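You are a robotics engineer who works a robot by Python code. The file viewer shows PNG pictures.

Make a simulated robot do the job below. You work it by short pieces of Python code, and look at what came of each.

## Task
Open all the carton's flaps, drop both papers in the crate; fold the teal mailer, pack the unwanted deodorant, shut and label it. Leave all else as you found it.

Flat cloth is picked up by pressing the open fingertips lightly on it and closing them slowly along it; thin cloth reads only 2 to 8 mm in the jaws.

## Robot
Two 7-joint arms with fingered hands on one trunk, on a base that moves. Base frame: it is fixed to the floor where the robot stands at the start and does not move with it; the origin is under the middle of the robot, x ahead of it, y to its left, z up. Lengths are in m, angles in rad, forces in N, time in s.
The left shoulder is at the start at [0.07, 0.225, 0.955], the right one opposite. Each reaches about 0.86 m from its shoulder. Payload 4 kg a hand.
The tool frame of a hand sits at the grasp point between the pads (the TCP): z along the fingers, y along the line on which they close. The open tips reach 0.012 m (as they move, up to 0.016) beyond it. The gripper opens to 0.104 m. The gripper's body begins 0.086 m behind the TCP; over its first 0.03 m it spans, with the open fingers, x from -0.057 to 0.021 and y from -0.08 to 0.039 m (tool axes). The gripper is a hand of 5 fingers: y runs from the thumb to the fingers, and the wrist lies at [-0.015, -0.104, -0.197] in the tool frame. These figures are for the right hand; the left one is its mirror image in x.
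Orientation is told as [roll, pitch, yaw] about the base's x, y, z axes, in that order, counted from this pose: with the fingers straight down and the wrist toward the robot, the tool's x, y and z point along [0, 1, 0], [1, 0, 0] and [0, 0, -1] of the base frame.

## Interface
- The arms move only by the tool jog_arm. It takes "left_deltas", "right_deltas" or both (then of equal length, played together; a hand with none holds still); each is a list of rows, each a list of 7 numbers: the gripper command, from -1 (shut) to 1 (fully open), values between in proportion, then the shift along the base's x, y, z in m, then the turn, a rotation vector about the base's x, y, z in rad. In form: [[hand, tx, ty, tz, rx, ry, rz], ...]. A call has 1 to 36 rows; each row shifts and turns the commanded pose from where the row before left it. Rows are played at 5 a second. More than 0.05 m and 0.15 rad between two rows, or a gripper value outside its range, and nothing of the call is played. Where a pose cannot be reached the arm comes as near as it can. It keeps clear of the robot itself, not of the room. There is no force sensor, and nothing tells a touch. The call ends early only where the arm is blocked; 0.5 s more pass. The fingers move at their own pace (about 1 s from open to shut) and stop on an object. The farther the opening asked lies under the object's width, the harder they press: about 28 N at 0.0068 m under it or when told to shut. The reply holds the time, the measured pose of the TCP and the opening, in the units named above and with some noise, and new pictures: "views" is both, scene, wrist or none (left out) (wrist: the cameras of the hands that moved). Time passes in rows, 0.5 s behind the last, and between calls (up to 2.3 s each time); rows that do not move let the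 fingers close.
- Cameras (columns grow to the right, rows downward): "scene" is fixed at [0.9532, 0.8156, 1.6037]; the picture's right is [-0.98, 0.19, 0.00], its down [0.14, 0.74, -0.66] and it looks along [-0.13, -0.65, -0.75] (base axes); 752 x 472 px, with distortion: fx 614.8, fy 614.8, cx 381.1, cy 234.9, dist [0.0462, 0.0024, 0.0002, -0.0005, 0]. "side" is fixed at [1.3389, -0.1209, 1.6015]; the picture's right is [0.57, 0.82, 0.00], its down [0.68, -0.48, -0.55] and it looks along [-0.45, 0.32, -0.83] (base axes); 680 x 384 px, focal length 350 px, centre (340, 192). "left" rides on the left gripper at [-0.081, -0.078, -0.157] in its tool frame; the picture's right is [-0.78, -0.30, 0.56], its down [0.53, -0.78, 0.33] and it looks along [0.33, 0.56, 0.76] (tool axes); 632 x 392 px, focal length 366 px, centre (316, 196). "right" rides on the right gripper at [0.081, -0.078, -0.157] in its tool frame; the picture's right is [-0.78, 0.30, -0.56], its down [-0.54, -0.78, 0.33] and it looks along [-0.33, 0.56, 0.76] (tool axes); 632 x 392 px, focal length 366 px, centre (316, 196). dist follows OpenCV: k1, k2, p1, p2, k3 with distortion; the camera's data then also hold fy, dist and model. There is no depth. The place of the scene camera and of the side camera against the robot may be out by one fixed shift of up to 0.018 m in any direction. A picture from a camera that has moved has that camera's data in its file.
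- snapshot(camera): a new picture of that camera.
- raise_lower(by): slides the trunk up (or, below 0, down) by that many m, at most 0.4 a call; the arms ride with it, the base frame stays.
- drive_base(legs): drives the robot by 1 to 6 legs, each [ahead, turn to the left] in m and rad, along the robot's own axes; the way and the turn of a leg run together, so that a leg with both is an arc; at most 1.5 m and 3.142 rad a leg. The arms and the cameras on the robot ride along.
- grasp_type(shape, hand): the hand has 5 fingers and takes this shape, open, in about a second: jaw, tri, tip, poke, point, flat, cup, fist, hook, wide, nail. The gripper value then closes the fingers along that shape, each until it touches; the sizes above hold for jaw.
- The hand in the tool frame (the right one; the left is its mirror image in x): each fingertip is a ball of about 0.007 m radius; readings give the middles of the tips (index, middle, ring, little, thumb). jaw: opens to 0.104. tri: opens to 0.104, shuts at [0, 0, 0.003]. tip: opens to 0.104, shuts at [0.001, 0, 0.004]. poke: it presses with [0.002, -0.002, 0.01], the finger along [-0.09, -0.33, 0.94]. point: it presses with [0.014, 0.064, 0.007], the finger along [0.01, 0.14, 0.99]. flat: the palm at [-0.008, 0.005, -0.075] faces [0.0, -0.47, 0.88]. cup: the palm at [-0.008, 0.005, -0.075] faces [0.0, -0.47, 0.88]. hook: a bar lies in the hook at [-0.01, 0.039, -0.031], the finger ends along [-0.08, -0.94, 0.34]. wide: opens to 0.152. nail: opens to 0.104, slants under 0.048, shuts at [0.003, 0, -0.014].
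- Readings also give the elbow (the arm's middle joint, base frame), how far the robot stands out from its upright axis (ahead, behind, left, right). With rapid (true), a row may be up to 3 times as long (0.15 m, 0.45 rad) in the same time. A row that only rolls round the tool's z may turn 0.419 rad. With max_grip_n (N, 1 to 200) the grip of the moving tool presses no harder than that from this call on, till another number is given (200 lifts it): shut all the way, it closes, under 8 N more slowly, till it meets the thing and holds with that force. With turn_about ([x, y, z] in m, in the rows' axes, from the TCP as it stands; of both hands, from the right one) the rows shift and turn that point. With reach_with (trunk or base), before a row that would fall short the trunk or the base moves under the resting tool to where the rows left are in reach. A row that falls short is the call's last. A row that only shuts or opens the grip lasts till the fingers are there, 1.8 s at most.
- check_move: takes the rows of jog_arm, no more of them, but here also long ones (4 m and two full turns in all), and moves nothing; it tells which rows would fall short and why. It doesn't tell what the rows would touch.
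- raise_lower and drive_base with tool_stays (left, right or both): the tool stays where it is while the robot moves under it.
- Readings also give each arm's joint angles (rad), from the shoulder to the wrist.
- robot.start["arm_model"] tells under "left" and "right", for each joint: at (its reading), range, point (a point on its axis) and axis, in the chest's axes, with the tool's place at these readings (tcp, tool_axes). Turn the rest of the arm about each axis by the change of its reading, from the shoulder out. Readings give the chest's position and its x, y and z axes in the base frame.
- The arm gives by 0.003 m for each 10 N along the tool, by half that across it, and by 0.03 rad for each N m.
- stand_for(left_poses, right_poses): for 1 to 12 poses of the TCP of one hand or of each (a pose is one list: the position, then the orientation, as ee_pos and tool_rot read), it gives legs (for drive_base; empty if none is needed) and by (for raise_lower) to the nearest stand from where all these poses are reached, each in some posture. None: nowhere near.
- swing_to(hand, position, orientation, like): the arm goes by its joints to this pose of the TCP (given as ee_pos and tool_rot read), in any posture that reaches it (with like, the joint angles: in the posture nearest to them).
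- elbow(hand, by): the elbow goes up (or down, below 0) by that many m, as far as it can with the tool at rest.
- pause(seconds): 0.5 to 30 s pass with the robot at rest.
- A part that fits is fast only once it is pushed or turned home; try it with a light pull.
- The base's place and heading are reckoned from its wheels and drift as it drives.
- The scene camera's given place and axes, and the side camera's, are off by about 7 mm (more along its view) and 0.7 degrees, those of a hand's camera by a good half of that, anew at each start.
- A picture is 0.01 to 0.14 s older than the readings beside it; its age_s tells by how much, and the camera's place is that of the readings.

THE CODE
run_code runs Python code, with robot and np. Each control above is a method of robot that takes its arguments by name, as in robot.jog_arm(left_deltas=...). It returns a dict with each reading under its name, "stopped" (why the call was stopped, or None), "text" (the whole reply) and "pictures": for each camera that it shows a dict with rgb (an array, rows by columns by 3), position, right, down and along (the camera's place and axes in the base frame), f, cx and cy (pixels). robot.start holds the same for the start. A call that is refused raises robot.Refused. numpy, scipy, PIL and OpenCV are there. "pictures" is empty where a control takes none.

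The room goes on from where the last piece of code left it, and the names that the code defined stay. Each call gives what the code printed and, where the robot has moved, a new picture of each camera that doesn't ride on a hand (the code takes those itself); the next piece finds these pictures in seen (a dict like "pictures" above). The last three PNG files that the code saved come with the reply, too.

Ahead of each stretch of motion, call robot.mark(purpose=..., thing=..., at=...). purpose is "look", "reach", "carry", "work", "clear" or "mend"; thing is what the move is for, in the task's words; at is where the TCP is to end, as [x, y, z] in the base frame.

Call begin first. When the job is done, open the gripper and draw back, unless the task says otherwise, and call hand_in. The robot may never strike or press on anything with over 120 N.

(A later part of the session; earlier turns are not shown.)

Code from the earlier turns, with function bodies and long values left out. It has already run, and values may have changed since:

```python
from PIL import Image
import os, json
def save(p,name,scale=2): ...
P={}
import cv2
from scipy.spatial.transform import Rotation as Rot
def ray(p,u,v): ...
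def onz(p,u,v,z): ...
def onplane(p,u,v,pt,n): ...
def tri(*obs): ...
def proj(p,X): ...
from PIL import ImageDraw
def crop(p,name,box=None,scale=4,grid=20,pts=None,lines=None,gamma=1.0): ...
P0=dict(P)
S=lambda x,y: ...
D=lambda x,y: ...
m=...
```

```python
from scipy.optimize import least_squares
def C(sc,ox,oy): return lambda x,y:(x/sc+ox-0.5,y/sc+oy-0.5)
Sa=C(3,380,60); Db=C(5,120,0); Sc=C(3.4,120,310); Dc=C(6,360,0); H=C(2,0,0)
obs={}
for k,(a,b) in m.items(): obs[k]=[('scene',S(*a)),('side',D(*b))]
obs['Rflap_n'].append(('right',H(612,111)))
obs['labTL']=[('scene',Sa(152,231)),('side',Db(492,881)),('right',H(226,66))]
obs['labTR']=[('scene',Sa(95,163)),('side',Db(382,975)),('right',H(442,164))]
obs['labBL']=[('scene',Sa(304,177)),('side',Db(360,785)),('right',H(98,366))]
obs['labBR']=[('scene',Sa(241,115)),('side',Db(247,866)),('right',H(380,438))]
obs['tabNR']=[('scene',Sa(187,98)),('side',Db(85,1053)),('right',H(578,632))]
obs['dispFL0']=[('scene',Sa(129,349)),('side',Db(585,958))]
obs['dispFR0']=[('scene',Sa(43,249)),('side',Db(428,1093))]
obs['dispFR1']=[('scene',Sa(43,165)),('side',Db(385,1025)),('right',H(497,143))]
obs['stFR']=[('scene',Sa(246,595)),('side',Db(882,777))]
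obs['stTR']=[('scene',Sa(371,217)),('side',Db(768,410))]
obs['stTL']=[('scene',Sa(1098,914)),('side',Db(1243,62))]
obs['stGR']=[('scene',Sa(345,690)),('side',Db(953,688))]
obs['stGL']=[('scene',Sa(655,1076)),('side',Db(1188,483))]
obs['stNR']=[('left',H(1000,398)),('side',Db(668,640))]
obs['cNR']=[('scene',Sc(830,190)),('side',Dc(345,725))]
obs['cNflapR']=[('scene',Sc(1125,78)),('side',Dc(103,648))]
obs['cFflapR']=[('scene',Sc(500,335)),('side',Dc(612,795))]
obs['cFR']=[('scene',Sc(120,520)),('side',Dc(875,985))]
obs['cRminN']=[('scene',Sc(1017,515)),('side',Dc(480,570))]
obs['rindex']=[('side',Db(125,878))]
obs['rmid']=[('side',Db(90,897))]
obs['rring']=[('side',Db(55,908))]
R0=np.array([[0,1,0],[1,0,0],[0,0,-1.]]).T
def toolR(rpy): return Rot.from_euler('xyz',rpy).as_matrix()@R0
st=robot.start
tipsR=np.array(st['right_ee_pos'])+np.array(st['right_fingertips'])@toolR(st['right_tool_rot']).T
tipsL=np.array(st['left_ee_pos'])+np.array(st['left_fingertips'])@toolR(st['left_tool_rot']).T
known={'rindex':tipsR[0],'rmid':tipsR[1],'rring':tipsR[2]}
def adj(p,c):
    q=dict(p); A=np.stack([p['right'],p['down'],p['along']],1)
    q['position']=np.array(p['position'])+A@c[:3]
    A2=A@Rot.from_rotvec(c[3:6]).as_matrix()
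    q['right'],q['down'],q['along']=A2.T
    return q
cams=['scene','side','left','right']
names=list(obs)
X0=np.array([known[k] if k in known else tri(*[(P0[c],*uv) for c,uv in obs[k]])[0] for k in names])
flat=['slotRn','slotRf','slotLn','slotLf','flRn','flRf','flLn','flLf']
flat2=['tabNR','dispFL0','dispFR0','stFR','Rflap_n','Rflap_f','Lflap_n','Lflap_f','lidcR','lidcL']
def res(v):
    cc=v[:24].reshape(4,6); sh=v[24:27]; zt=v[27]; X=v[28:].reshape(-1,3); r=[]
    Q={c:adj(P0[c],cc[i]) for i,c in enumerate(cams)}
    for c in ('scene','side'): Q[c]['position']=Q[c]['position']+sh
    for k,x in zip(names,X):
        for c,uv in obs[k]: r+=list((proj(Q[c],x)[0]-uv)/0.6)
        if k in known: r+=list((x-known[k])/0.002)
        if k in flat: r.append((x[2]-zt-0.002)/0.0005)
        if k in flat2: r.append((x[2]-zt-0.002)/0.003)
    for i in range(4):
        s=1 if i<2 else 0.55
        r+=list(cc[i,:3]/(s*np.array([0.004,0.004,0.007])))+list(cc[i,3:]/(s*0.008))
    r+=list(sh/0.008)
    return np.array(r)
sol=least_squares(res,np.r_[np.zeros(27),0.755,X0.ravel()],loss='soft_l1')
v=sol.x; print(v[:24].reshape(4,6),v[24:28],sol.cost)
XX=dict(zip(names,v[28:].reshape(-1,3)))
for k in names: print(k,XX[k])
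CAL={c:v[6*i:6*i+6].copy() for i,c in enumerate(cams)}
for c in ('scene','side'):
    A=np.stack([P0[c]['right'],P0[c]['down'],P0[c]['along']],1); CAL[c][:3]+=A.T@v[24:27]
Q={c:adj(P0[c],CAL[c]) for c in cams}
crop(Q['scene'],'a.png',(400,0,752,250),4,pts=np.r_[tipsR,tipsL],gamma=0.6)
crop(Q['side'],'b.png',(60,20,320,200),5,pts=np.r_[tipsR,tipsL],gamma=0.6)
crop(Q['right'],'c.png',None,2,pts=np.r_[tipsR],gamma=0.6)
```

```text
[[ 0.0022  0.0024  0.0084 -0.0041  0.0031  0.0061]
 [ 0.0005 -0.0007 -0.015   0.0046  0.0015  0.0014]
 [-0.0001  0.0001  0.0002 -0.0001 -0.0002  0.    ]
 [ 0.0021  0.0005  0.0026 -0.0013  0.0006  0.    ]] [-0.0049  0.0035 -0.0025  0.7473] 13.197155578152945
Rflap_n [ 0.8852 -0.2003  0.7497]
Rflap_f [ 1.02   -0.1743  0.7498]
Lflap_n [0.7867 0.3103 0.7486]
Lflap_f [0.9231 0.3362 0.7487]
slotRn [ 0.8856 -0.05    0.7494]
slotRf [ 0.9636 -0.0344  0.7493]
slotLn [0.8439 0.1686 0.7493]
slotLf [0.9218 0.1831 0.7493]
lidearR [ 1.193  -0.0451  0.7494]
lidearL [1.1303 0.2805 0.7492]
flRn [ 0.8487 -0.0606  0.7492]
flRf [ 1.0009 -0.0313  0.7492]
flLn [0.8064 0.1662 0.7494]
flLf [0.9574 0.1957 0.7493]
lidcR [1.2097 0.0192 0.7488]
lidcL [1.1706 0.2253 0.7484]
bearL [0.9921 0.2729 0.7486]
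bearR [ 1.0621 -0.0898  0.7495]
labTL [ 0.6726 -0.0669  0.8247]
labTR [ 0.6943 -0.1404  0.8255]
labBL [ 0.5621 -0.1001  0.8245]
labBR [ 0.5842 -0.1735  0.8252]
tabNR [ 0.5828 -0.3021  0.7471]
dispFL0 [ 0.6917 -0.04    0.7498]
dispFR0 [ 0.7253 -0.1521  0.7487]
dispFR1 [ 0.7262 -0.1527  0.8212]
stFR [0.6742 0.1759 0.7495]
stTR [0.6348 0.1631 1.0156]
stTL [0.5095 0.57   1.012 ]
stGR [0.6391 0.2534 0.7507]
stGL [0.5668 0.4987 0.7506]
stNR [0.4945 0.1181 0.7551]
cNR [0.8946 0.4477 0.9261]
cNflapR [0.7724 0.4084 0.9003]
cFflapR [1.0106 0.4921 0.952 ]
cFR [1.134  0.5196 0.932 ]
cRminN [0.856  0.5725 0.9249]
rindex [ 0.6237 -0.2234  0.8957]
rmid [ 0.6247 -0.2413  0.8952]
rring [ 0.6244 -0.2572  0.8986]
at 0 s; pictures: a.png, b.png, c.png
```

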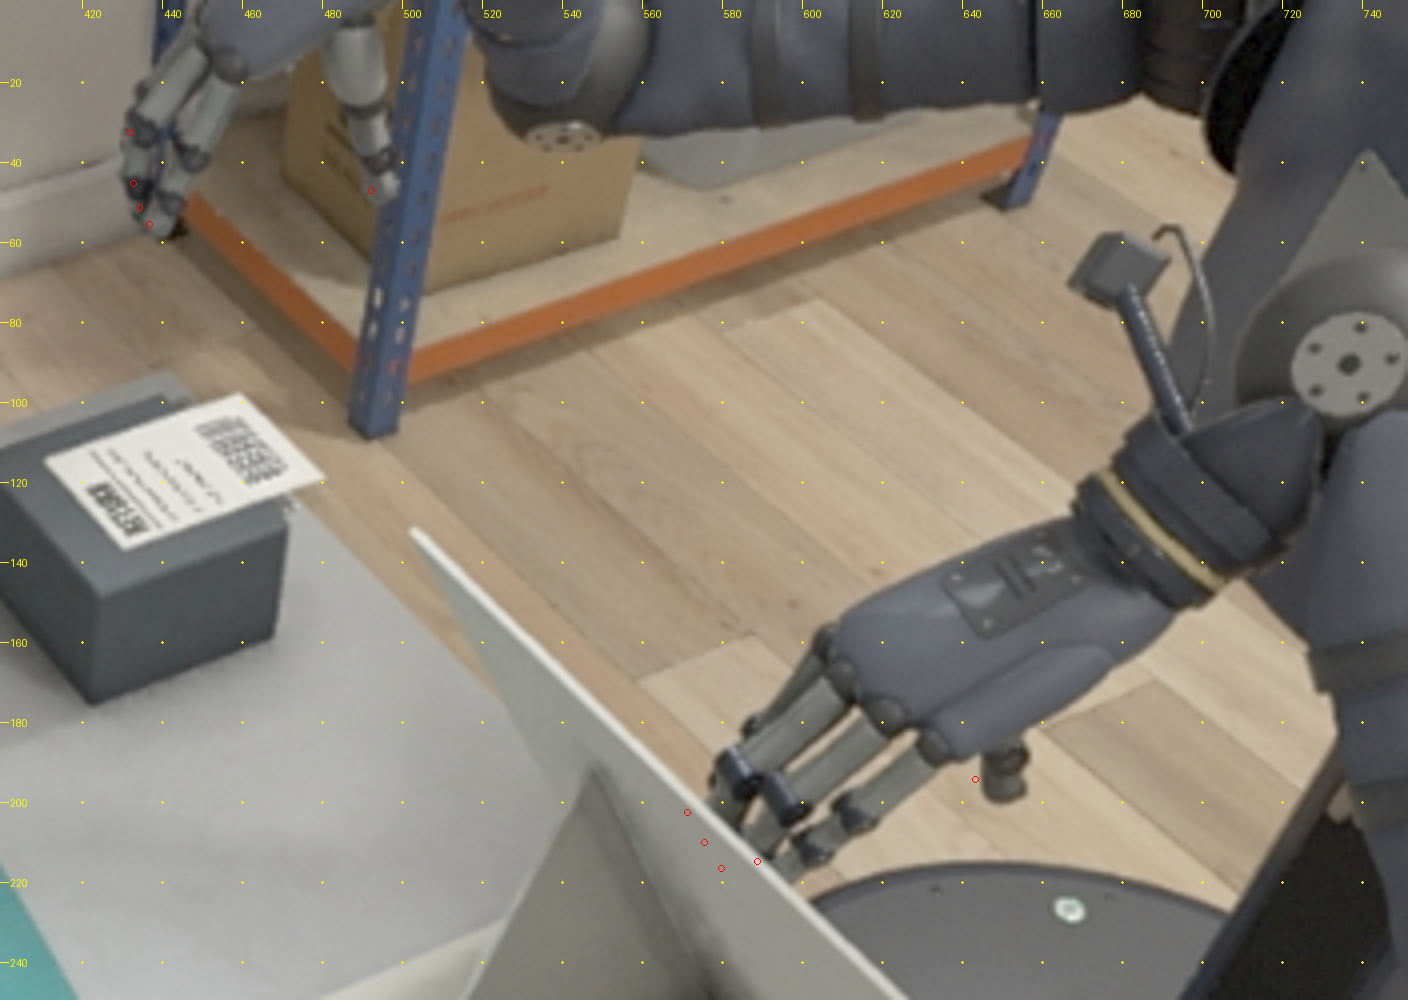

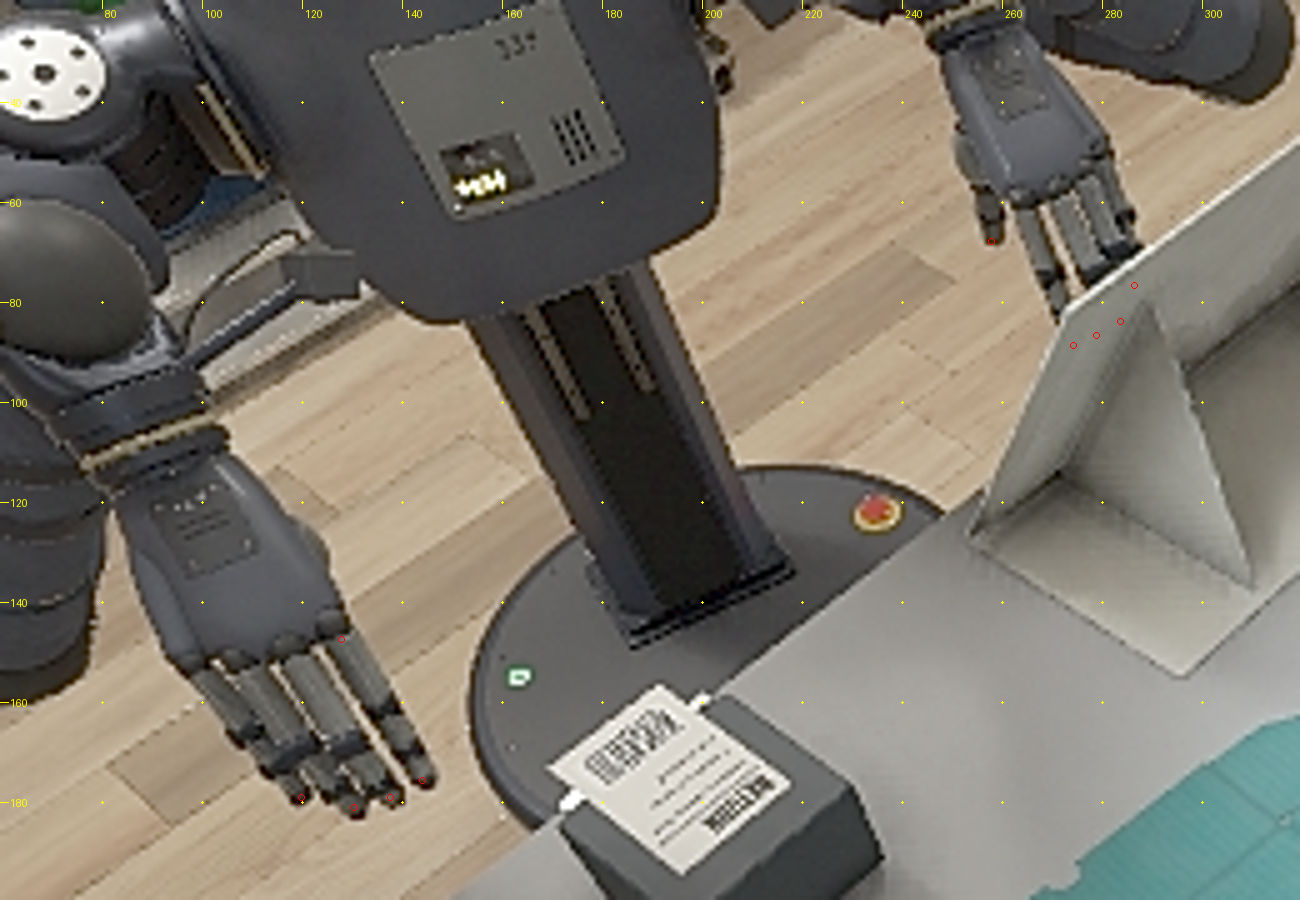

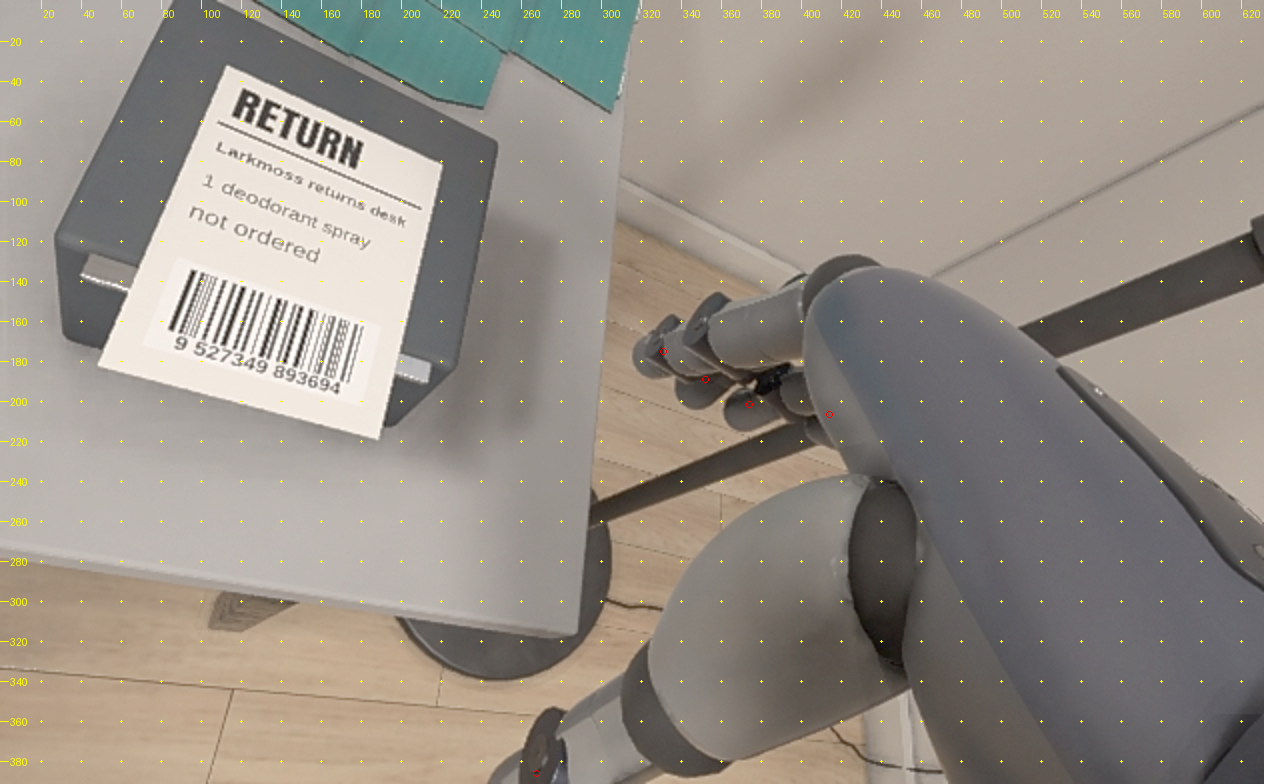

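```python
Sa2=C(4,400,0); Db2=C(5,60,20)
obs['lthumb']=[('scene',Sa2(1004,784)),('side',Db2(992,233))]; known['lthumb']=tipsL[4]
obs['rthumb']=[('scene',Sa2(378,187))]; known['rthumb']=tipsR[4]
obs['rindex']=[('side',Db2(425,778)),('scene',Sa2(155,221)),('right',H(656,355))]
obs['rmid']=[('side',Db2(392,796)),('right',H(698,386))]
obs['rring']=[('side',Db2(355,806)),('right',H(747,408))]
obs['rlit']=[('side',Db2(298,795))]; known['rlit']=tipsR[3]
names=list(obs)
X0=np.array([known[k] if k in known else XX[k] for k in names])
sol=least_squares(res,np.r_[np.zeros(27),0.75,X0.ravel()],loss='soft_l1')
v=sol.x; print(v[:24].reshape(4,6),v[24:28],sol.cost)
XX=dict(zip(names,v[28:].reshape(-1,3)))
CAL={c:v[6*i:6*i+6].copy() for i,c in enumerate(cams)}
for c in ('scene','side'):
    A=np.stack([P0[c]['right'],P0[c]['down'],P0[c]['along']],1); CAL[c][:3]+=A.T@v[24:27]
Q={c:adj(P0[c],CAL[c]) for c in cams}
for k in names: print(k,XX[k],[np.round(proj(Q[c],XX[k])[0]-uv,1) for c,uv in obs[k]])
zt=v[27]
Sd=C(2.5,0,0)
for n,xy in {'tab near edge':(620,305),'tab near edge2':(1010,8),'tab far L':(1485,120),'far edge':(972,955),'right edge':(818,957),'far edge2':(1235,520)}.items(): print(n,onz(Q['side'],*Sd(*xy),zt))
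print('carton bottom',onz(Q['side'],*Dc(272,965),zt),onz(Q['side'],*Dc(738,1212),zt))
for n,xy in {'NL top':(648,352),'FL top':(1138,538),'Lminor free near':(548,492),'Rminor free near':(480,570)}.items(): print(n,onz(Q['side'],*Dc(*xy),0.925))
print(onz(Q['side'],*Dc(910,410),0.95),onz(Q['side'],*Dc(440,308),0.90))
for z in (0.87,0.9,0.92):
    print('crate',z,[onz(Q['side'],*Dc(*xy),z) for xy in [(480,208),(1362,232),(1180,505),(725,-10)]])
```

```text
[[ 0.0006  0.0018  0.0195 -0.0036  0.0034  0.009 ]
 [-0.0003 -0.0014 -0.0063  0.004   0.0016  0.004 ]
 [ 0.0006 -0.0002 -0.0009  0.0003  0.0009 -0.0001]
 [ 0.0035 -0.0012  0.0056 -0.0007  0.0004  0.0009]] [-0.0048 -0.0006 -0.0029  0.7492] 17.718313857554058
Rflap_n [ 0.885  -0.201   0.7519] [array([-0. , -0.3]), array([0.2, 0.1]), array([-0.1,  0.1])]
Rflap_f [ 1.0183 -0.1759  0.7519] [array([-0. ,  0.1]), array([-0.1, -0. ])]
Lflap_n [0.7888 0.3039 0.7504] [array([-0., -0.]), array([ 0. , -0.1])]
Lflap_f [0.9237 0.3292 0.7505] [array([-0., -0.]), array([ 0. , -0.1])]
slotRn [ 0.8857 -0.0526  0.7513] [array([0.1, 0.3]), array([-0.2,  0.3])]
slotRf [ 0.9628 -0.0374  0.7513] [array([0. , 0.2]), array([-0.2,  0.1])]
slotLn [0.845  0.1637 0.7512] [array([ 0., -0.]), array([0. , 0.1])]
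slotLf [0.9221 0.1778 0.7512] [array([ 0.1, -0. ]), array([0.1, 0.1])]
lidearR [ 1.1897 -0.0486  0.7517] [array([ 0., -0.]), array([0., 0.])]
lidearL [1.1284 0.2735 0.7512] [array([ 0.1, -0. ]), array([0.2, 0.1])]
flRn [ 0.8492 -0.063   0.7511] [array([-0.2, -0.2]), array([ 0. , -0.5])]
flRf [ 0.9997 -0.0345  0.7511] [array([-0.1, -0.3]), array([ 0.2, -0.2])]
flLn [0.808  0.1615 0.7513] [array([0.1, 0.2]), array([-0.2,  0.2])]
flLf [0.9573 0.1902 0.7512] [array([0., 0.]), array([-0. ,  0.1])]
lidcR [1.2064 0.015  0.751 ] [array([ 0., -0.]), array([0.1, 0. ])]
lidcL [1.1681 0.2187 0.7504] [array([ 0. , -0.1]), array([ 0.1, -0. ])]
bearL [0.9917 0.2663 0.7505] [array([ 0., -0.]), array([0., 0.])]
bearR [ 1.0602 -0.0924  0.7516] [array([-0.1,  0.1]), array([-0.1, -0.1])]
labTL [ 0.6748 -0.0686  0.8256] [array([0.6, 0.1]), array([0.1, 0.3]), array([ 0.1, -0.1])]
labTR [ 0.6963 -0.1416  0.8265] [array([-0.2,  0.3]), array([-0.1, -0.6]), array([0.1, 0. ])]
labBL [ 0.5653 -0.1015  0.8249] [array([0.1, 0.2]), array([-0.1, -0.2]), array([ 0.1, -0. ])]
labBR [ 0.5871 -0.1745  0.8257] [array([-0.1, -0.4]), array([0.3, 0.2]), array([-0.,  0.])]
tabNR [ 0.5856 -0.3019  0.7486] [array([-0.5, -0.1]), array([-0. , -0.5]), array([-0.,  0.])]
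dispFL0 [ 0.6941 -0.0422  0.7516] [array([-0. ,  0.1]), array([-0.1, -0. ])]
dispFR0 [ 0.727  -0.1531  0.7506] [array([ 0.2, -0.3]), array([0.4, 0.3])]
dispFR1 [ 0.7278 -0.1538  0.8223] [array([ 0.2, -0.5]), array([0.1, 0.8]), array([-0.1, -0. ])]
stFR [0.6774 0.1714 0.7512] [array([ 0., -0.]), array([0.1, 0.1])]
stTR [0.638  0.1593 1.0142] [array([-0.,  0.]), array([-0., -0.])]
stTL [0.5155 0.5617 1.0105] [array([-0.,  0.]), array([-0.1, -0.1])]
stGR [0.6429 0.2481 0.7523] [array([ 0.2, -0.2]), array([0.5, 0.4])]
stGL [0.5722 0.4907 0.7521] [array([ 0., -0.]), array([0.1, 0.1])]
stNR [0.4949 0.1165 0.7526] [array([ 0., -0.]), array([ 0.2, -0.1])]
cNR [0.8955 0.4396 0.9258] [array([-0.2,  0.1]), array([-0.5, -0.3])]
cNflapR [0.7748 0.4011 0.9002] [array([-0.1,  0.1]), array([-0.1, -0.1])]
cFflapR [1.0103 0.4831 0.9513] [array([ 0.2, -0.1]), array([0.4, 0.2])]
cFR [1.1324 0.5098 0.9315] [array([-0.2,  0.1]), array([-1.2, -0.3])]
cRminN [0.8578 0.563  0.9245] [array([ 0.1, -0.1]), array([0.3, 0.2])]
rindex [ 0.6238 -0.2234  0.8955] [array([-0.3, -0.2]), array([0.1, 1.1]), array([ 0.2, -0. ])]
rmid [ 0.6247 -0.2408  0.8941] [array([-0.2, -0. ]), array([ 0., -0.])]
rring [ 0.6249 -0.257   0.8989] [array([-0.3, -0. ]), array([-0.1,  0. ])]
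lthumb [0.3982 0.2158 0.8913] [array([-0.3, -0.1]), array([ 0.1, -0.2])]
rthumb [ 0.5067 -0.2302  0.8971] [array([0.1, 0.1])]
rlit [ 0.6227 -0.2731  0.9183] [array([0.1, 0. ])]
tab near edge [0.4556 0.1143 0.7492]
tab near edge2 [0.1887 1.042  0.7492]
tab far L [0.8892 1.4442 0.7492]
far edge [1.3316 0.0065 0.7492]
right edge [ 1.2562 -0.1028  0.7492]
far edge2 [1.1662 0.5308 0.7492]
carton bottom [0.8905 0.4381 0.7492] [1.1343 0.5206 0.7492]
NL top [0.7862 0.7517 0.925 ]
FL top [1.0237 0.8373 0.925 ]
Lminor free near [0.8354 0.6295 0.925 ]
Rminor free near [0.8571 0.5625 0.925 ]
[0.9124 0.7901 0.95  ] [0.6727 0.7194 0.9   ]
crate 0.87 [array([0.5863, 0.8433, 0.87  ]), array([0.9058, 1.2522, 0.87  ]), array([0.995 , 0.9551, 0.87  ]), array([0.5001, 1.1512, 0.87  ])]
crate 0.9 [array([0.6169, 0.8039, 0.9   ]), array([0.9234, 1.196 , 0.9   ]), array([1.0089, 0.9111, 0.9   ]), array([0.5342, 1.0991, 0.9   ])]
crate 0.92 [array([0.6373, 0.7775, 0.92  ]), array([0.9351, 1.1586, 0.92  ]), array([1.0182, 0.8818, 0.92  ]), array([0.557 , 1.0645, 0.92  ])]
at 0 s; pictures: none, as the robot has not moved
```

```python
def snap(c,n=1):
    ps=[robot.snapshot(camera=c)['pictures'][c] for _ in range(n)]
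    p=dict(ps[-1]); p['rgb']=np.mean([q['rgb'].astype(float) for q in ps],0).round().astype(np.uint8)
    for k in ('position','right','down','along'): p[k]=np.mean([q[k] for q in ps],0)
    p['raw']={k:np.array(p[k]) for k in ('position','right','down','along')}
    return adj(p,CAL[c])
def rect(p,o,ex,ey,xr,yr,ppm=2500):
    # picture columns along ex, rows along ey
    xs=np.arange(xr[0],xr[1],1/ppm); ys=np.arange(yr[0],yr[1],1/ppm)
    G=np.array(o)+xs[None,:,None]*np.array(ex)+ys[:,None,None]*np.array(ey)
    uv=proj(p,G.reshape(-1,3)).reshape(len(ys),len(xs),2).astype(np.float32)
    return cv2.remap(p['rgb'],uv[...,0],uv[...,1],cv2.INTER_CUBIC)
def planview(p,name,o,th,ar,br,ppm=2500,step=0.02,gamma=1.0):
    ea=np.array([np.cos(th),np.sin(th),0]); eb=np.array([-np.sin(th),np.cos(th),0])
    a=rect(p,o,-eb,-ea,(-br[1],-br[0]),(-ar[1],-ar[0]),ppm)
    a=(255*(a/255.)**gamma).astype(np.uint8)
    im=Image.fromarray(a); d=ImageDraw.Draw(im)
    for i in range(int(np.ceil(br[0]/step)),int(br[1]/step)+1):
        x=(br[1]-i*step)*ppm; d.text((x-8,2),str(int(round(i*step*1000))),fill=(255,255,0))
        for j in range(int(np.ceil(ar[0]/step)),int(ar[1]/step)+1):
            y=(ar[1]-j*step)*ppm; d.point([(x,y),(x+1,y),(x-1,y),(x,y+1),(x,y-1)],fill=(255,255,0))
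    for j in range(int(np.ceil(ar[0]/step)),int(ar[1]/step)+1):
        d.text((2,(ar[1]-j*step)*ppm-5),str(int(round(j*step*1000))),fill=(255,255,0))
    im.save(name)
sc0=snap('scene',8); sd0=snap('side',8)
BO=np.mean([XX[k] for k in ('slotRn','slotRf','slotLn','slotLf')],0)
dv=XX['Lflap_n']+XX['Lflap_f']-XX['Rflap_n']-XX['Rflap_f']; BTH=np.arctan2(-dv[0],dv[1]); print(BO,np.degrees(BTH))
planview(sc0,'a.png',BO,BTH,(-0.17,0.39),(-0.29,0.29),gamma=0.8)
planview(sd0,'b.png',BO,BTH,(-0.17,0.39),(-0.29,0.29),gamma=0.8)
```

```text
[0.9039 0.0629 0.7512] 10.69617502058543
at 0 s; pictures: a.png, b.png
```

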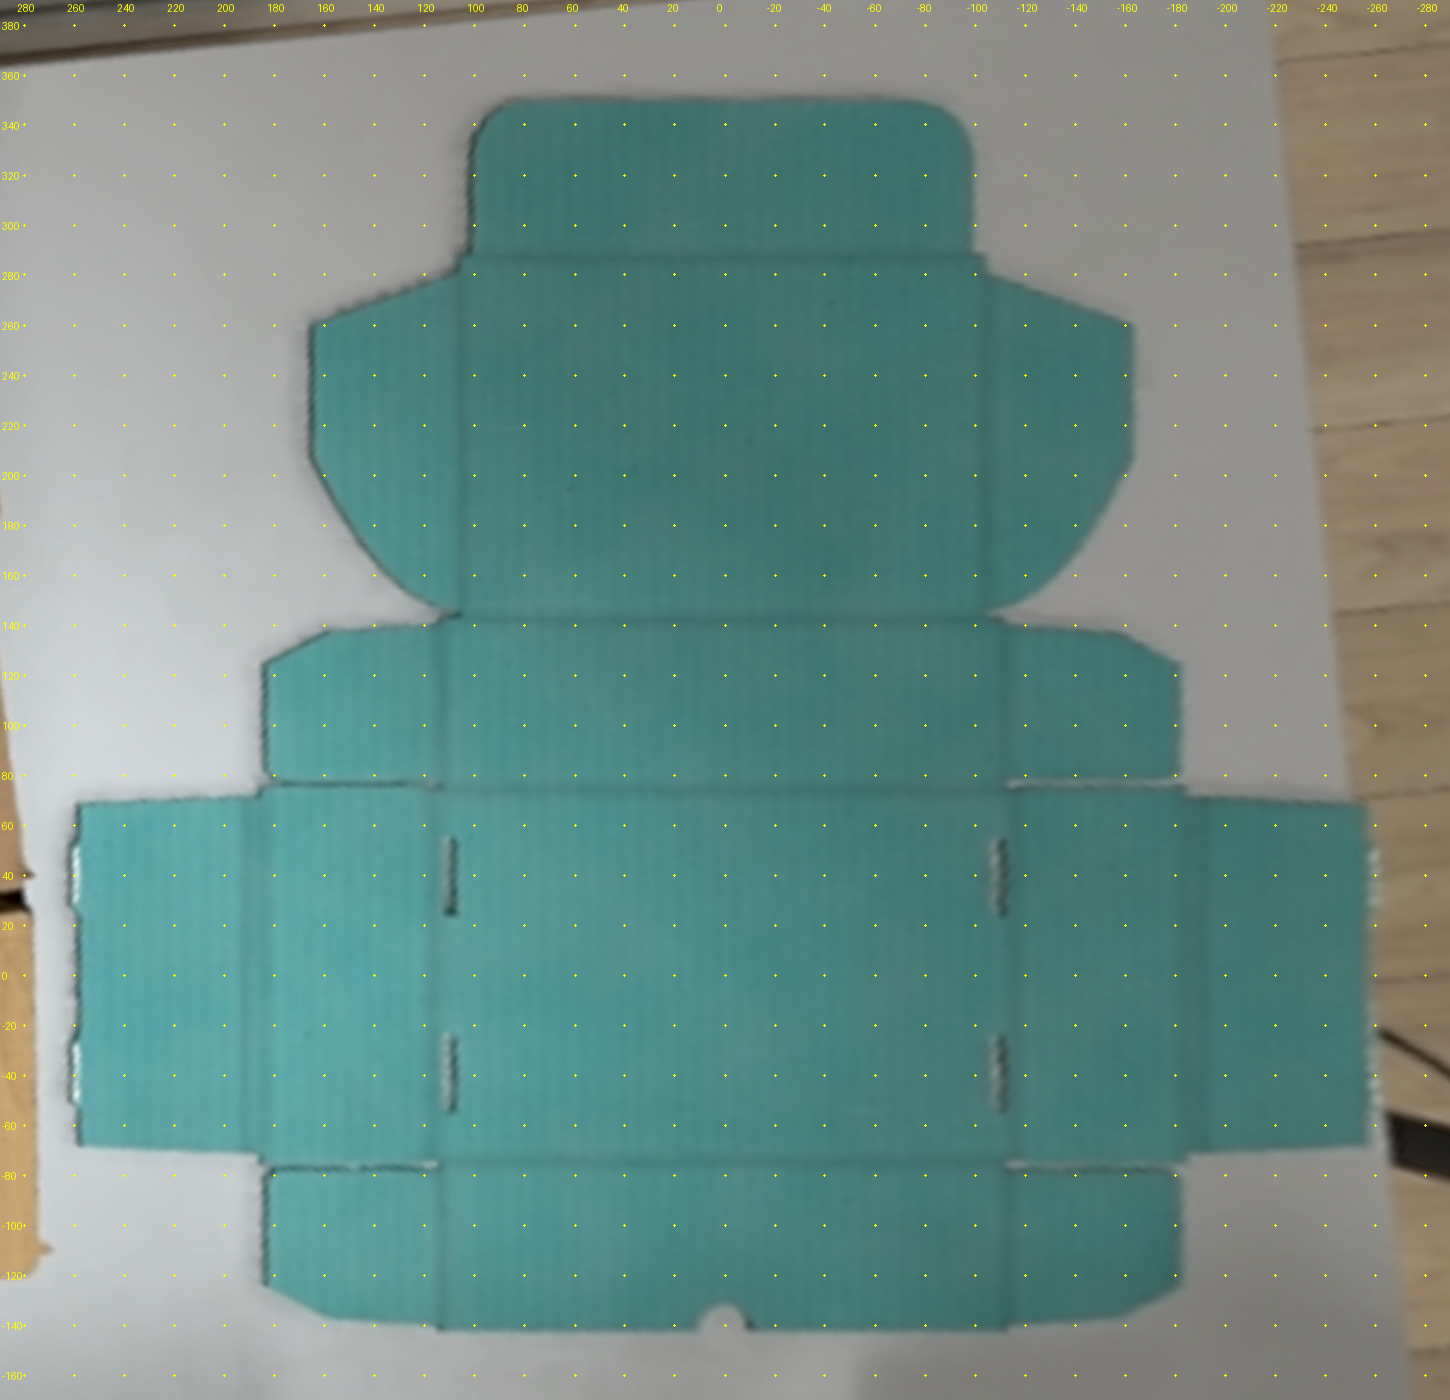

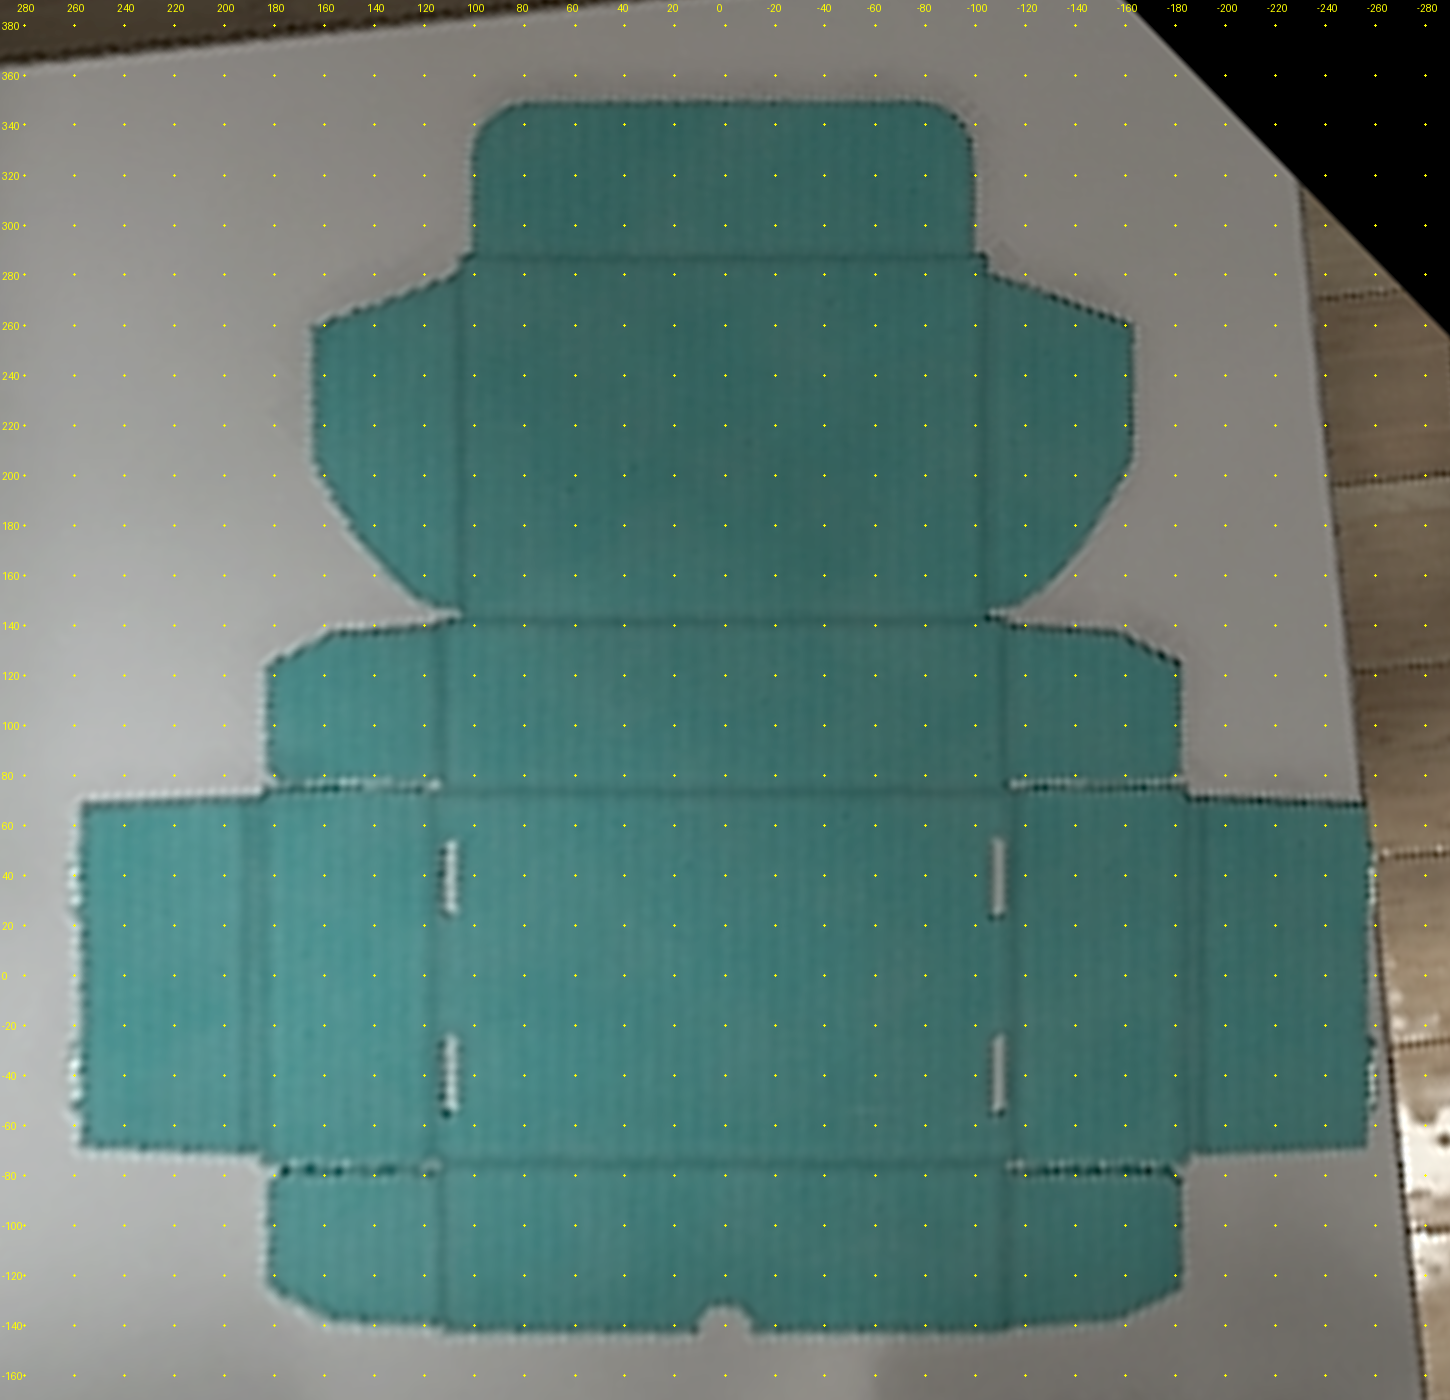

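```python
TO=np.array([0.5856,-0.3019,0.0]); TTH=np.radians(16.45)
TU=np.array([np.cos(TTH),np.sin(TTH),0]); TW=np.array([-np.sin(TTH),np.cos(TTH),0]); EZ=np.array([0,0,1.])
def T(u,w,z): return TO+u*TU+w*TW+z*EZ
def Ti(x): x=np.array(x)-TO; return np.array([x@TU,x@TW,x[2]])
print('column',tri((Q['scene'],*Sa(890,593)),(Q['side'],*Db(333,747))),tri((Q['scene'],*Sa(1000,750)),(Q['side'],*Db(495,670))))
print('green',tri((Q['scene'],*Sa(862,501)),(Q['side'],*Db(220,777))))
print('estop',tri((Q['scene'],*Sa(1107,848)),(Q['side'],*Db(577,610))))
print('wall foot',[Ti(onz(Q['side'],*Sd(*xy),0)) for xy in [(1055,958),(1500,192),(1310,530)]],Ti(onz(Q['scene'],57,175,0)))
print('lamp',Ti(onz(Q['side'],*Sd(490,945),0.03)))
for k in ('cNR','cNflapR','cFflapR','cFR','cRminN','stNR','stFR','stTR','stTL','dispFL0','dispFR0','labBL','labBR','labTL','labTR'): print(k,Ti(XX[k]))
print(Ti(BO))
def rpy_of(Rm): return Rot.from_matrix(Rm@R0.T).as_euler('xyz')
for pos,rpy in [(T(0.63,0.79,0.85),[0,0,TTH]),(T(0.63,0.79,0.85),[0,-0.4,TTH]),(T(0.8,0.79,0.97),[0,-0.9,TTH]),(T(0.8,0.3,0.8),[0,-0.9,TTH]),(T(0.9,0.3,0.8),[0,-0.9,TTH]),(T(0.75,0.3,0.77),[0,0,TTH])]:
    try:
        r=robot.stand_for(left_poses=[list(pos)+list(rpy)])
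        print({k:v for k,v in r.items() if k in('legs','by','text')})
    except Exception as e: print('ERR',e)
```

```text
column (array([-0.0581, -0.0889,  0.2559]), [7.47525253815969e-05, 7.47525253814033e-05]) (array([-0.0593,  0.0881,  0.2578]), [2.2755469346518652e-05, 2.2755469346635705e-05])
green (array([-0.0869, -0.196 ,  0.2568]), [0.0014761520920283523, 0.0014761520920284744])
estop (array([-0.085 ,  0.1945,  0.2629]), [0.0010753160009362643, 0.0010753160009360793])
wall foot [array([0.9389, 0.274 , 0.    ]), array([0.935 , 2.6955, 0.    ]), array([0.9479, 1.3009, 0.    ])] [ 0.9344 -1.0864  0.    ]
lamp [ 0.2183 -0.2754  0.03  ]
cNR [0.5072 0.6234 0.9258]
cNflapR [0.3805 0.6207 0.9002]
cFflapR [0.6296 0.6326 0.9513]
cFR [0.7543 0.6236 0.9315]
cRminN [0.5059 0.7524 0.9245]
stNR [0.0315 0.4269 0.7526]
stFR [0.2221 0.428  0.7512]
stTR [0.1809 0.4274 1.0142]
stTL [0.1773 0.8481 1.0105]
dispFL0 [0.1776 0.2183 0.7516]
dispFR0 [0.1777 0.1026 0.7506]
labBL [0.0373 0.198  0.8249]
labBR [0.0375 0.1218 0.8257]
labTL [0.1517 0.1985 0.8256]
labTR [0.1516 0.1224 0.8265]
[0.4086 0.2597 0.7512]
{'text': 'legs: [[0.0, 0.785], [0.4243, 0.0], [0.0, -0.785]]\nby: 0.1', 'legs': [[0.0, 0.785], [0.4243, 0.0], [0.0, -0.785]], 'by': 0.1}
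{'text': 'legs: [[0.0, 0.927], [0.375, 0.0], [0.0, -0.927]]\nby: 0.0', 'legs': [[0.0, 0.927], [0.375, 0.0], [0.0, -0.927]], 'by': 0.0}
{'text': 'legs: [[0.0, 0.541], [0.4373, 0.0], [0.0, -0.541]]\nby: 0.2', 'legs': [[0.0, 0.541], [0.4373, 0.0], [0.0, -0.541]], 'by': 0.2}
{'text': 'legs: [[0.375, 0.0], [0.0, -0.524]]\nby: 0.0', 'legs': [[0.375, 0.0], [0.0, -0.524]], 'by': 0.0}
{'text': 'legs: [[0.375, 0.0], [0.0, -1.047]]\nby: 0.0', 'legs': [[0.375, 0.0], [0.0, -1.047]], 'by': 0.0}
{'text': 'legs: [[0.0, 0.197], [0.3824, 0.0], [0.0, -1.244]]\nby: 0.1', 'legs': [[0.0, 0.197], [0.3824, 0.0], [0.0, -1.244]], 'by': 0.1}
at 0 s; pictures: scene, side
```

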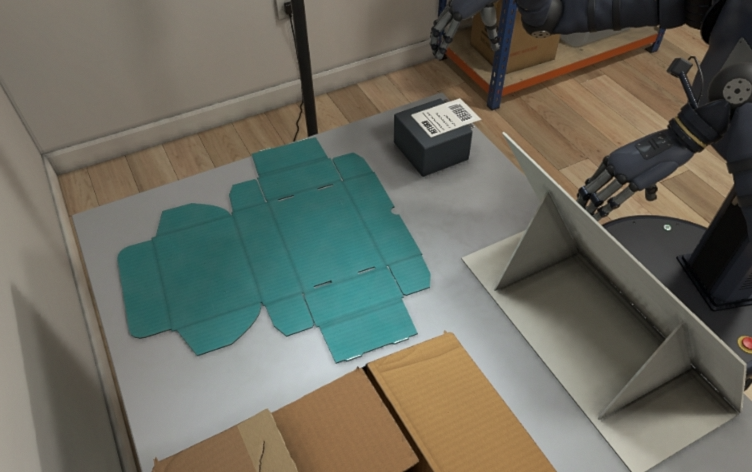

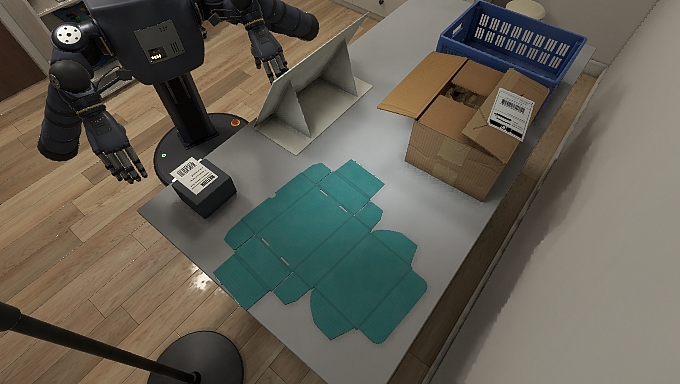

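```python
G=np.array([T(0.033,0.427,0.753),T(0.033,0.848,0.753),T(0.179,0.848,1.012),T(0.179,0.427,1.012)])
def moved(p,th,dz,d=(0,0)):
    Rz=Rot.from_euler('z',th).as_matrix(); q=dict(p)
    for k in ('position','right','down','along'): q[k]=Rz@p[k]
    q['position']=q['position']+[d[0],d[1],dz]; return q
for dz in (0.3,):
  for th in (0,10,20,30,40,50,60,65):
    print(dz,th,'R',proj(moved(Q['right'],np.radians(th),dz),G).round().tolist(),'L',proj(moved(Q['left'],np.radians(th),dz),G).round().tolist())
for xy in [(130,420),(400,325),(70,155),(250,97),(160,318),(325,258)]:
    print([onplane(Q['side'],*Db(*xy),[x,0,0],[1,0,0]) for x in (0.08,0.12,0.15)])
# arm model
AM=robot.start['arm_model']
def fk(side,q,full=False):
    M=AM[side]; Rm=np.eye(3); t=np.zeros(3); pts=[]; axs=[]
    for i in range(7):
        p=Rm@np.array(M['point'][i])+t; a=Rm@np.array(M['axis'][i]); a/=np.linalg.norm(a)
        pts.append(p); axs.append(a)
        Ri=Rot.from_rotvec(a*(q[i]-M['at'][i])).as_matrix()
        Rm=Ri@Rm; t=Ri@(t-p)+p
    tcp=Rm@np.array(M['tcp'])+t; Rt=Rm@np.array(M['tool_axes']).T
    return (tcp,Rt,np.array(pts),np.array(axs)) if full else (tcp,Rt)
for s in ('left','right'):
    tcp,Rt,pts,axs=fk(s,AM[s]['at'],True); print(s,np.linalg.norm(np.diff(pts,axis=0),axis=1),(pts[5]-tcp)@Rt,(pts[6]-tcp)@Rt)
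    tcp,Rt,pts,axs=fk(s,np.zeros(7),True); print(pts,axs,tcp)
```

```text
0.3 0 R [[-220.0, 249.0], [-1626.0, 45.0], [-7553.0, -2861.0], [-286.0, -58.0]] L [[535.0, 268.0], [336.0, 452.0], [174.0, 377.0], [398.0, 132.0]]
0.3 10 R [[-107.0, 278.0], [-919.0, 49.0], [-1665.0, -753.0], [-65.0, 45.0]] L [[593.0, 229.0], [354.0, 380.0], [215.0, 280.0], [483.0, 56.0]]
0.3 20 R [[-22.0, 314.0], [-540.0, 72.0], [-673.0, -367.0], [80.0, 134.0]] L [[667.0, 195.0], [381.0, 316.0], [264.0, 195.0], [597.0, -23.0]]
0.3 30 R [[43.0, 358.0], [-303.0, 103.0], [-260.0, -182.0], [183.0, 219.0]] L [[762.0, 167.0], [417.0, 261.0], [324.0, 116.0], [760.0, -113.0]]
0.3 40 R [[91.0, 410.0], [-142.0, 139.0], [-30.0, -60.0], [260.0, 309.0]] L [[887.0, 145.0], [463.0, 210.0], [398.0, 38.0], [1018.0, -228.0]]
0.3 50 R [[126.0, 471.0], [-26.0, 179.0], [118.0, 39.0], [319.0, 409.0]] L [[1058.0, 133.0], [521.0, 164.0], [496.0, -44.0], [1487.0, -405.0]]
0.3 60 R [[150.0, 543.0], [60.0, 225.0], [223.0, 128.0], [367.0, 527.0]] L [[1301.0, 134.0], [596.0, 122.0], [631.0, -137.0], [2635.0, -783.0]]
0.3 65 R [[157.0, 585.0], [95.0, 249.0], [265.0, 172.0], [387.0, 596.0]] L [[1464.0, 143.0], [641.0, 102.0], [721.0, -191.0], [4202.0, -1268.0]]
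[array([ 0.08  , -0.1047,  0.7611]), array([ 0.12  , -0.1052,  0.7879]), array([ 0.15  , -0.1057,  0.8081])]
[array([0.08  , 0.1012, 0.7543]), array([0.12  , 0.0941, 0.7813]), array([0.15  , 0.0887, 0.8017])]
[array([ 0.08  , -0.0559,  0.9497]), array([ 0.12  , -0.058 ,  0.9706]), array([ 0.15  , -0.0596,  0.9862])]
[array([0.08  , 0.0637, 0.9486]), array([0.12  , 0.0577, 0.9695]), array([0.15  , 0.0532, 0.9852])]
[array([ 0.08  , -0.0532,  0.8257]), array([ 0.12  , -0.0554,  0.8506]), array([ 0.15  , -0.0571,  0.8692])]
[array([0.08  , 0.0684, 0.8253]), array([0.12  , 0.0623, 0.8501]), array([0.15  , 0.0578, 0.8687])]
left [0.07   0.099  0.2318 0.1012 0.2108 0.055 ] [ 0.0149 -0.1045 -0.1972] [ 0.0149 -0.0714 -0.1533]
[[ 0.0698  0.155   0.0001]
 [ 0.0698  0.225   0.0001]
 [ 0.0698  0.225  -0.0989]
 [ 0.0899  0.225  -0.3299]
 [ 0.0699  0.225  -0.4291]
 [ 0.0699  0.225  -0.6399]
 [ 0.0699  0.225  -0.6949]] [[ 0.     -1.      0.    ]
 [ 1.      0.      0.0002]
 [-0.0001 -0.0001  1.    ]
 [-0.0001 -1.     -0.0001]
 [-0.0002 -0.0001  1.    ]
 [-0.0001 -1.     -0.    ]
 [-0.0002 -0.      1.    ]] [ 0.0347  0.2101 -0.8603]
right [0.07   0.0991 0.2319 0.1012 0.2108 0.055 ] [-0.015  -0.1044 -0.1972] [-0.015  -0.0713 -0.1533]
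[[ 0.0698 -0.155   0.0001]
 [ 0.0698 -0.225   0.0001]
 [ 0.0699 -0.225  -0.099 ]
 [ 0.0899 -0.225  -0.33  ]
 [ 0.0699 -0.2249 -0.4291]
 [ 0.0699 -0.2249 -0.64  ]
 [ 0.0699 -0.2249 -0.6949]] [[ 0.     -1.      0.    ]
 [-1.      0.     -0.0003]
 [ 0.0002  0.0001 -1.    ]
 [ 0.     -1.     -0.    ]
 [ 0.0001 -0.     -1.    ]
 [-0.     -1.     -0.    ]
 [ 0.0001  0.     -1.    ]] [ 0.0346 -0.2099 -0.8603]
at 0 s; pictures: none, as the robot has not moved
```

```python
STATE={}
def upd(r):
    STATE.update({k:v for k,v in r.items() if k not in ('pictures',)})
    if r.get('stopped'): print('STOPPED:',r['stopped'])
    return r
def brief(r=None):
    r=r or STATE
    for s in ('left','right'):
        print(s,'tcp',np.array(r[s+'_ee_pos']),'T',Ti(r[s+'_ee_pos']),'rot',r[s+'_tool_rot'],'gap',r[s+'_finger_gap'],'elbowT',Ti(r[s+'_elbow']),'q',r[s+'_joint angles'])
    print('t',r['time_s'],'base',r['robot x, y, heading'],'chest z',r['chest position'][2])
robot.mark(purpose='reach',thing="the carton's flaps",at=[float(x) for x in T(0.5,0.79,1.0)])
upd(robot.raise_lower(by=0.36)); brief()
gL1=snap('left',3); gR1=snap('right',3)
upd(robot.drive_base(legs=[[0,np.radians(55)]])); brief()
gL2=snap('left',3); gR2=snap('right',3)
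crop(gL1,'a.png',None,2,grid=0); crop(gR2,'b.png',None,2,grid=0); crop(gL2,'c.png',None,2,grid=0)
```

```text
left tcp [0.4595 0.2156 1.252 ] T [0.0256 0.532  1.252 ] rot [0.001, 0.003, -0.002] gap 0.1037 elbowT [-0.062   0.8158  1.2494] q [1.22, 0.826, -0.611, 2.241, 1.126, -2.011, 1.0]
right tcp [ 0.5658 -0.2283  1.2576] T [0.0019 0.0762 1.2576] rot [0.001, 0.001, -0.001] gap 0.1038 elbowT [-0.2665 -0.0146  1.2095] q [1.147, 0.56, -0.457, 1.854, 0.77, -2.009, 0.593]
t 4.9 base [-0.0021, -0.0008, -0.0] chest z 1.3125
left tcp [0.0775 0.5001 1.2539] T [-0.2602  0.9131  1.2539] rot [-0.002, 0.001, 0.979] gap 0.1037 elbowT [-0.5431  0.9989  1.2514] q [1.222, 0.824, -0.611, 2.239, 1.126, -2.012, 1.0]
right tcp [0.5055 0.342  1.259 ] T [0.1055 0.6402 1.259 ] rot [0.002, 0.001, 0.979] gap 0.1038 elbowT [0.0319 0.3691 1.2153] q [1.148, 0.56, -0.457, 1.854, 0.771, -2.011, 0.593]
t 8.2 base [0.0014, 0.0006, 0.981] chest z 1.3132
at 8 s; pictures: scene, side, a.png, b.png, c.png
```

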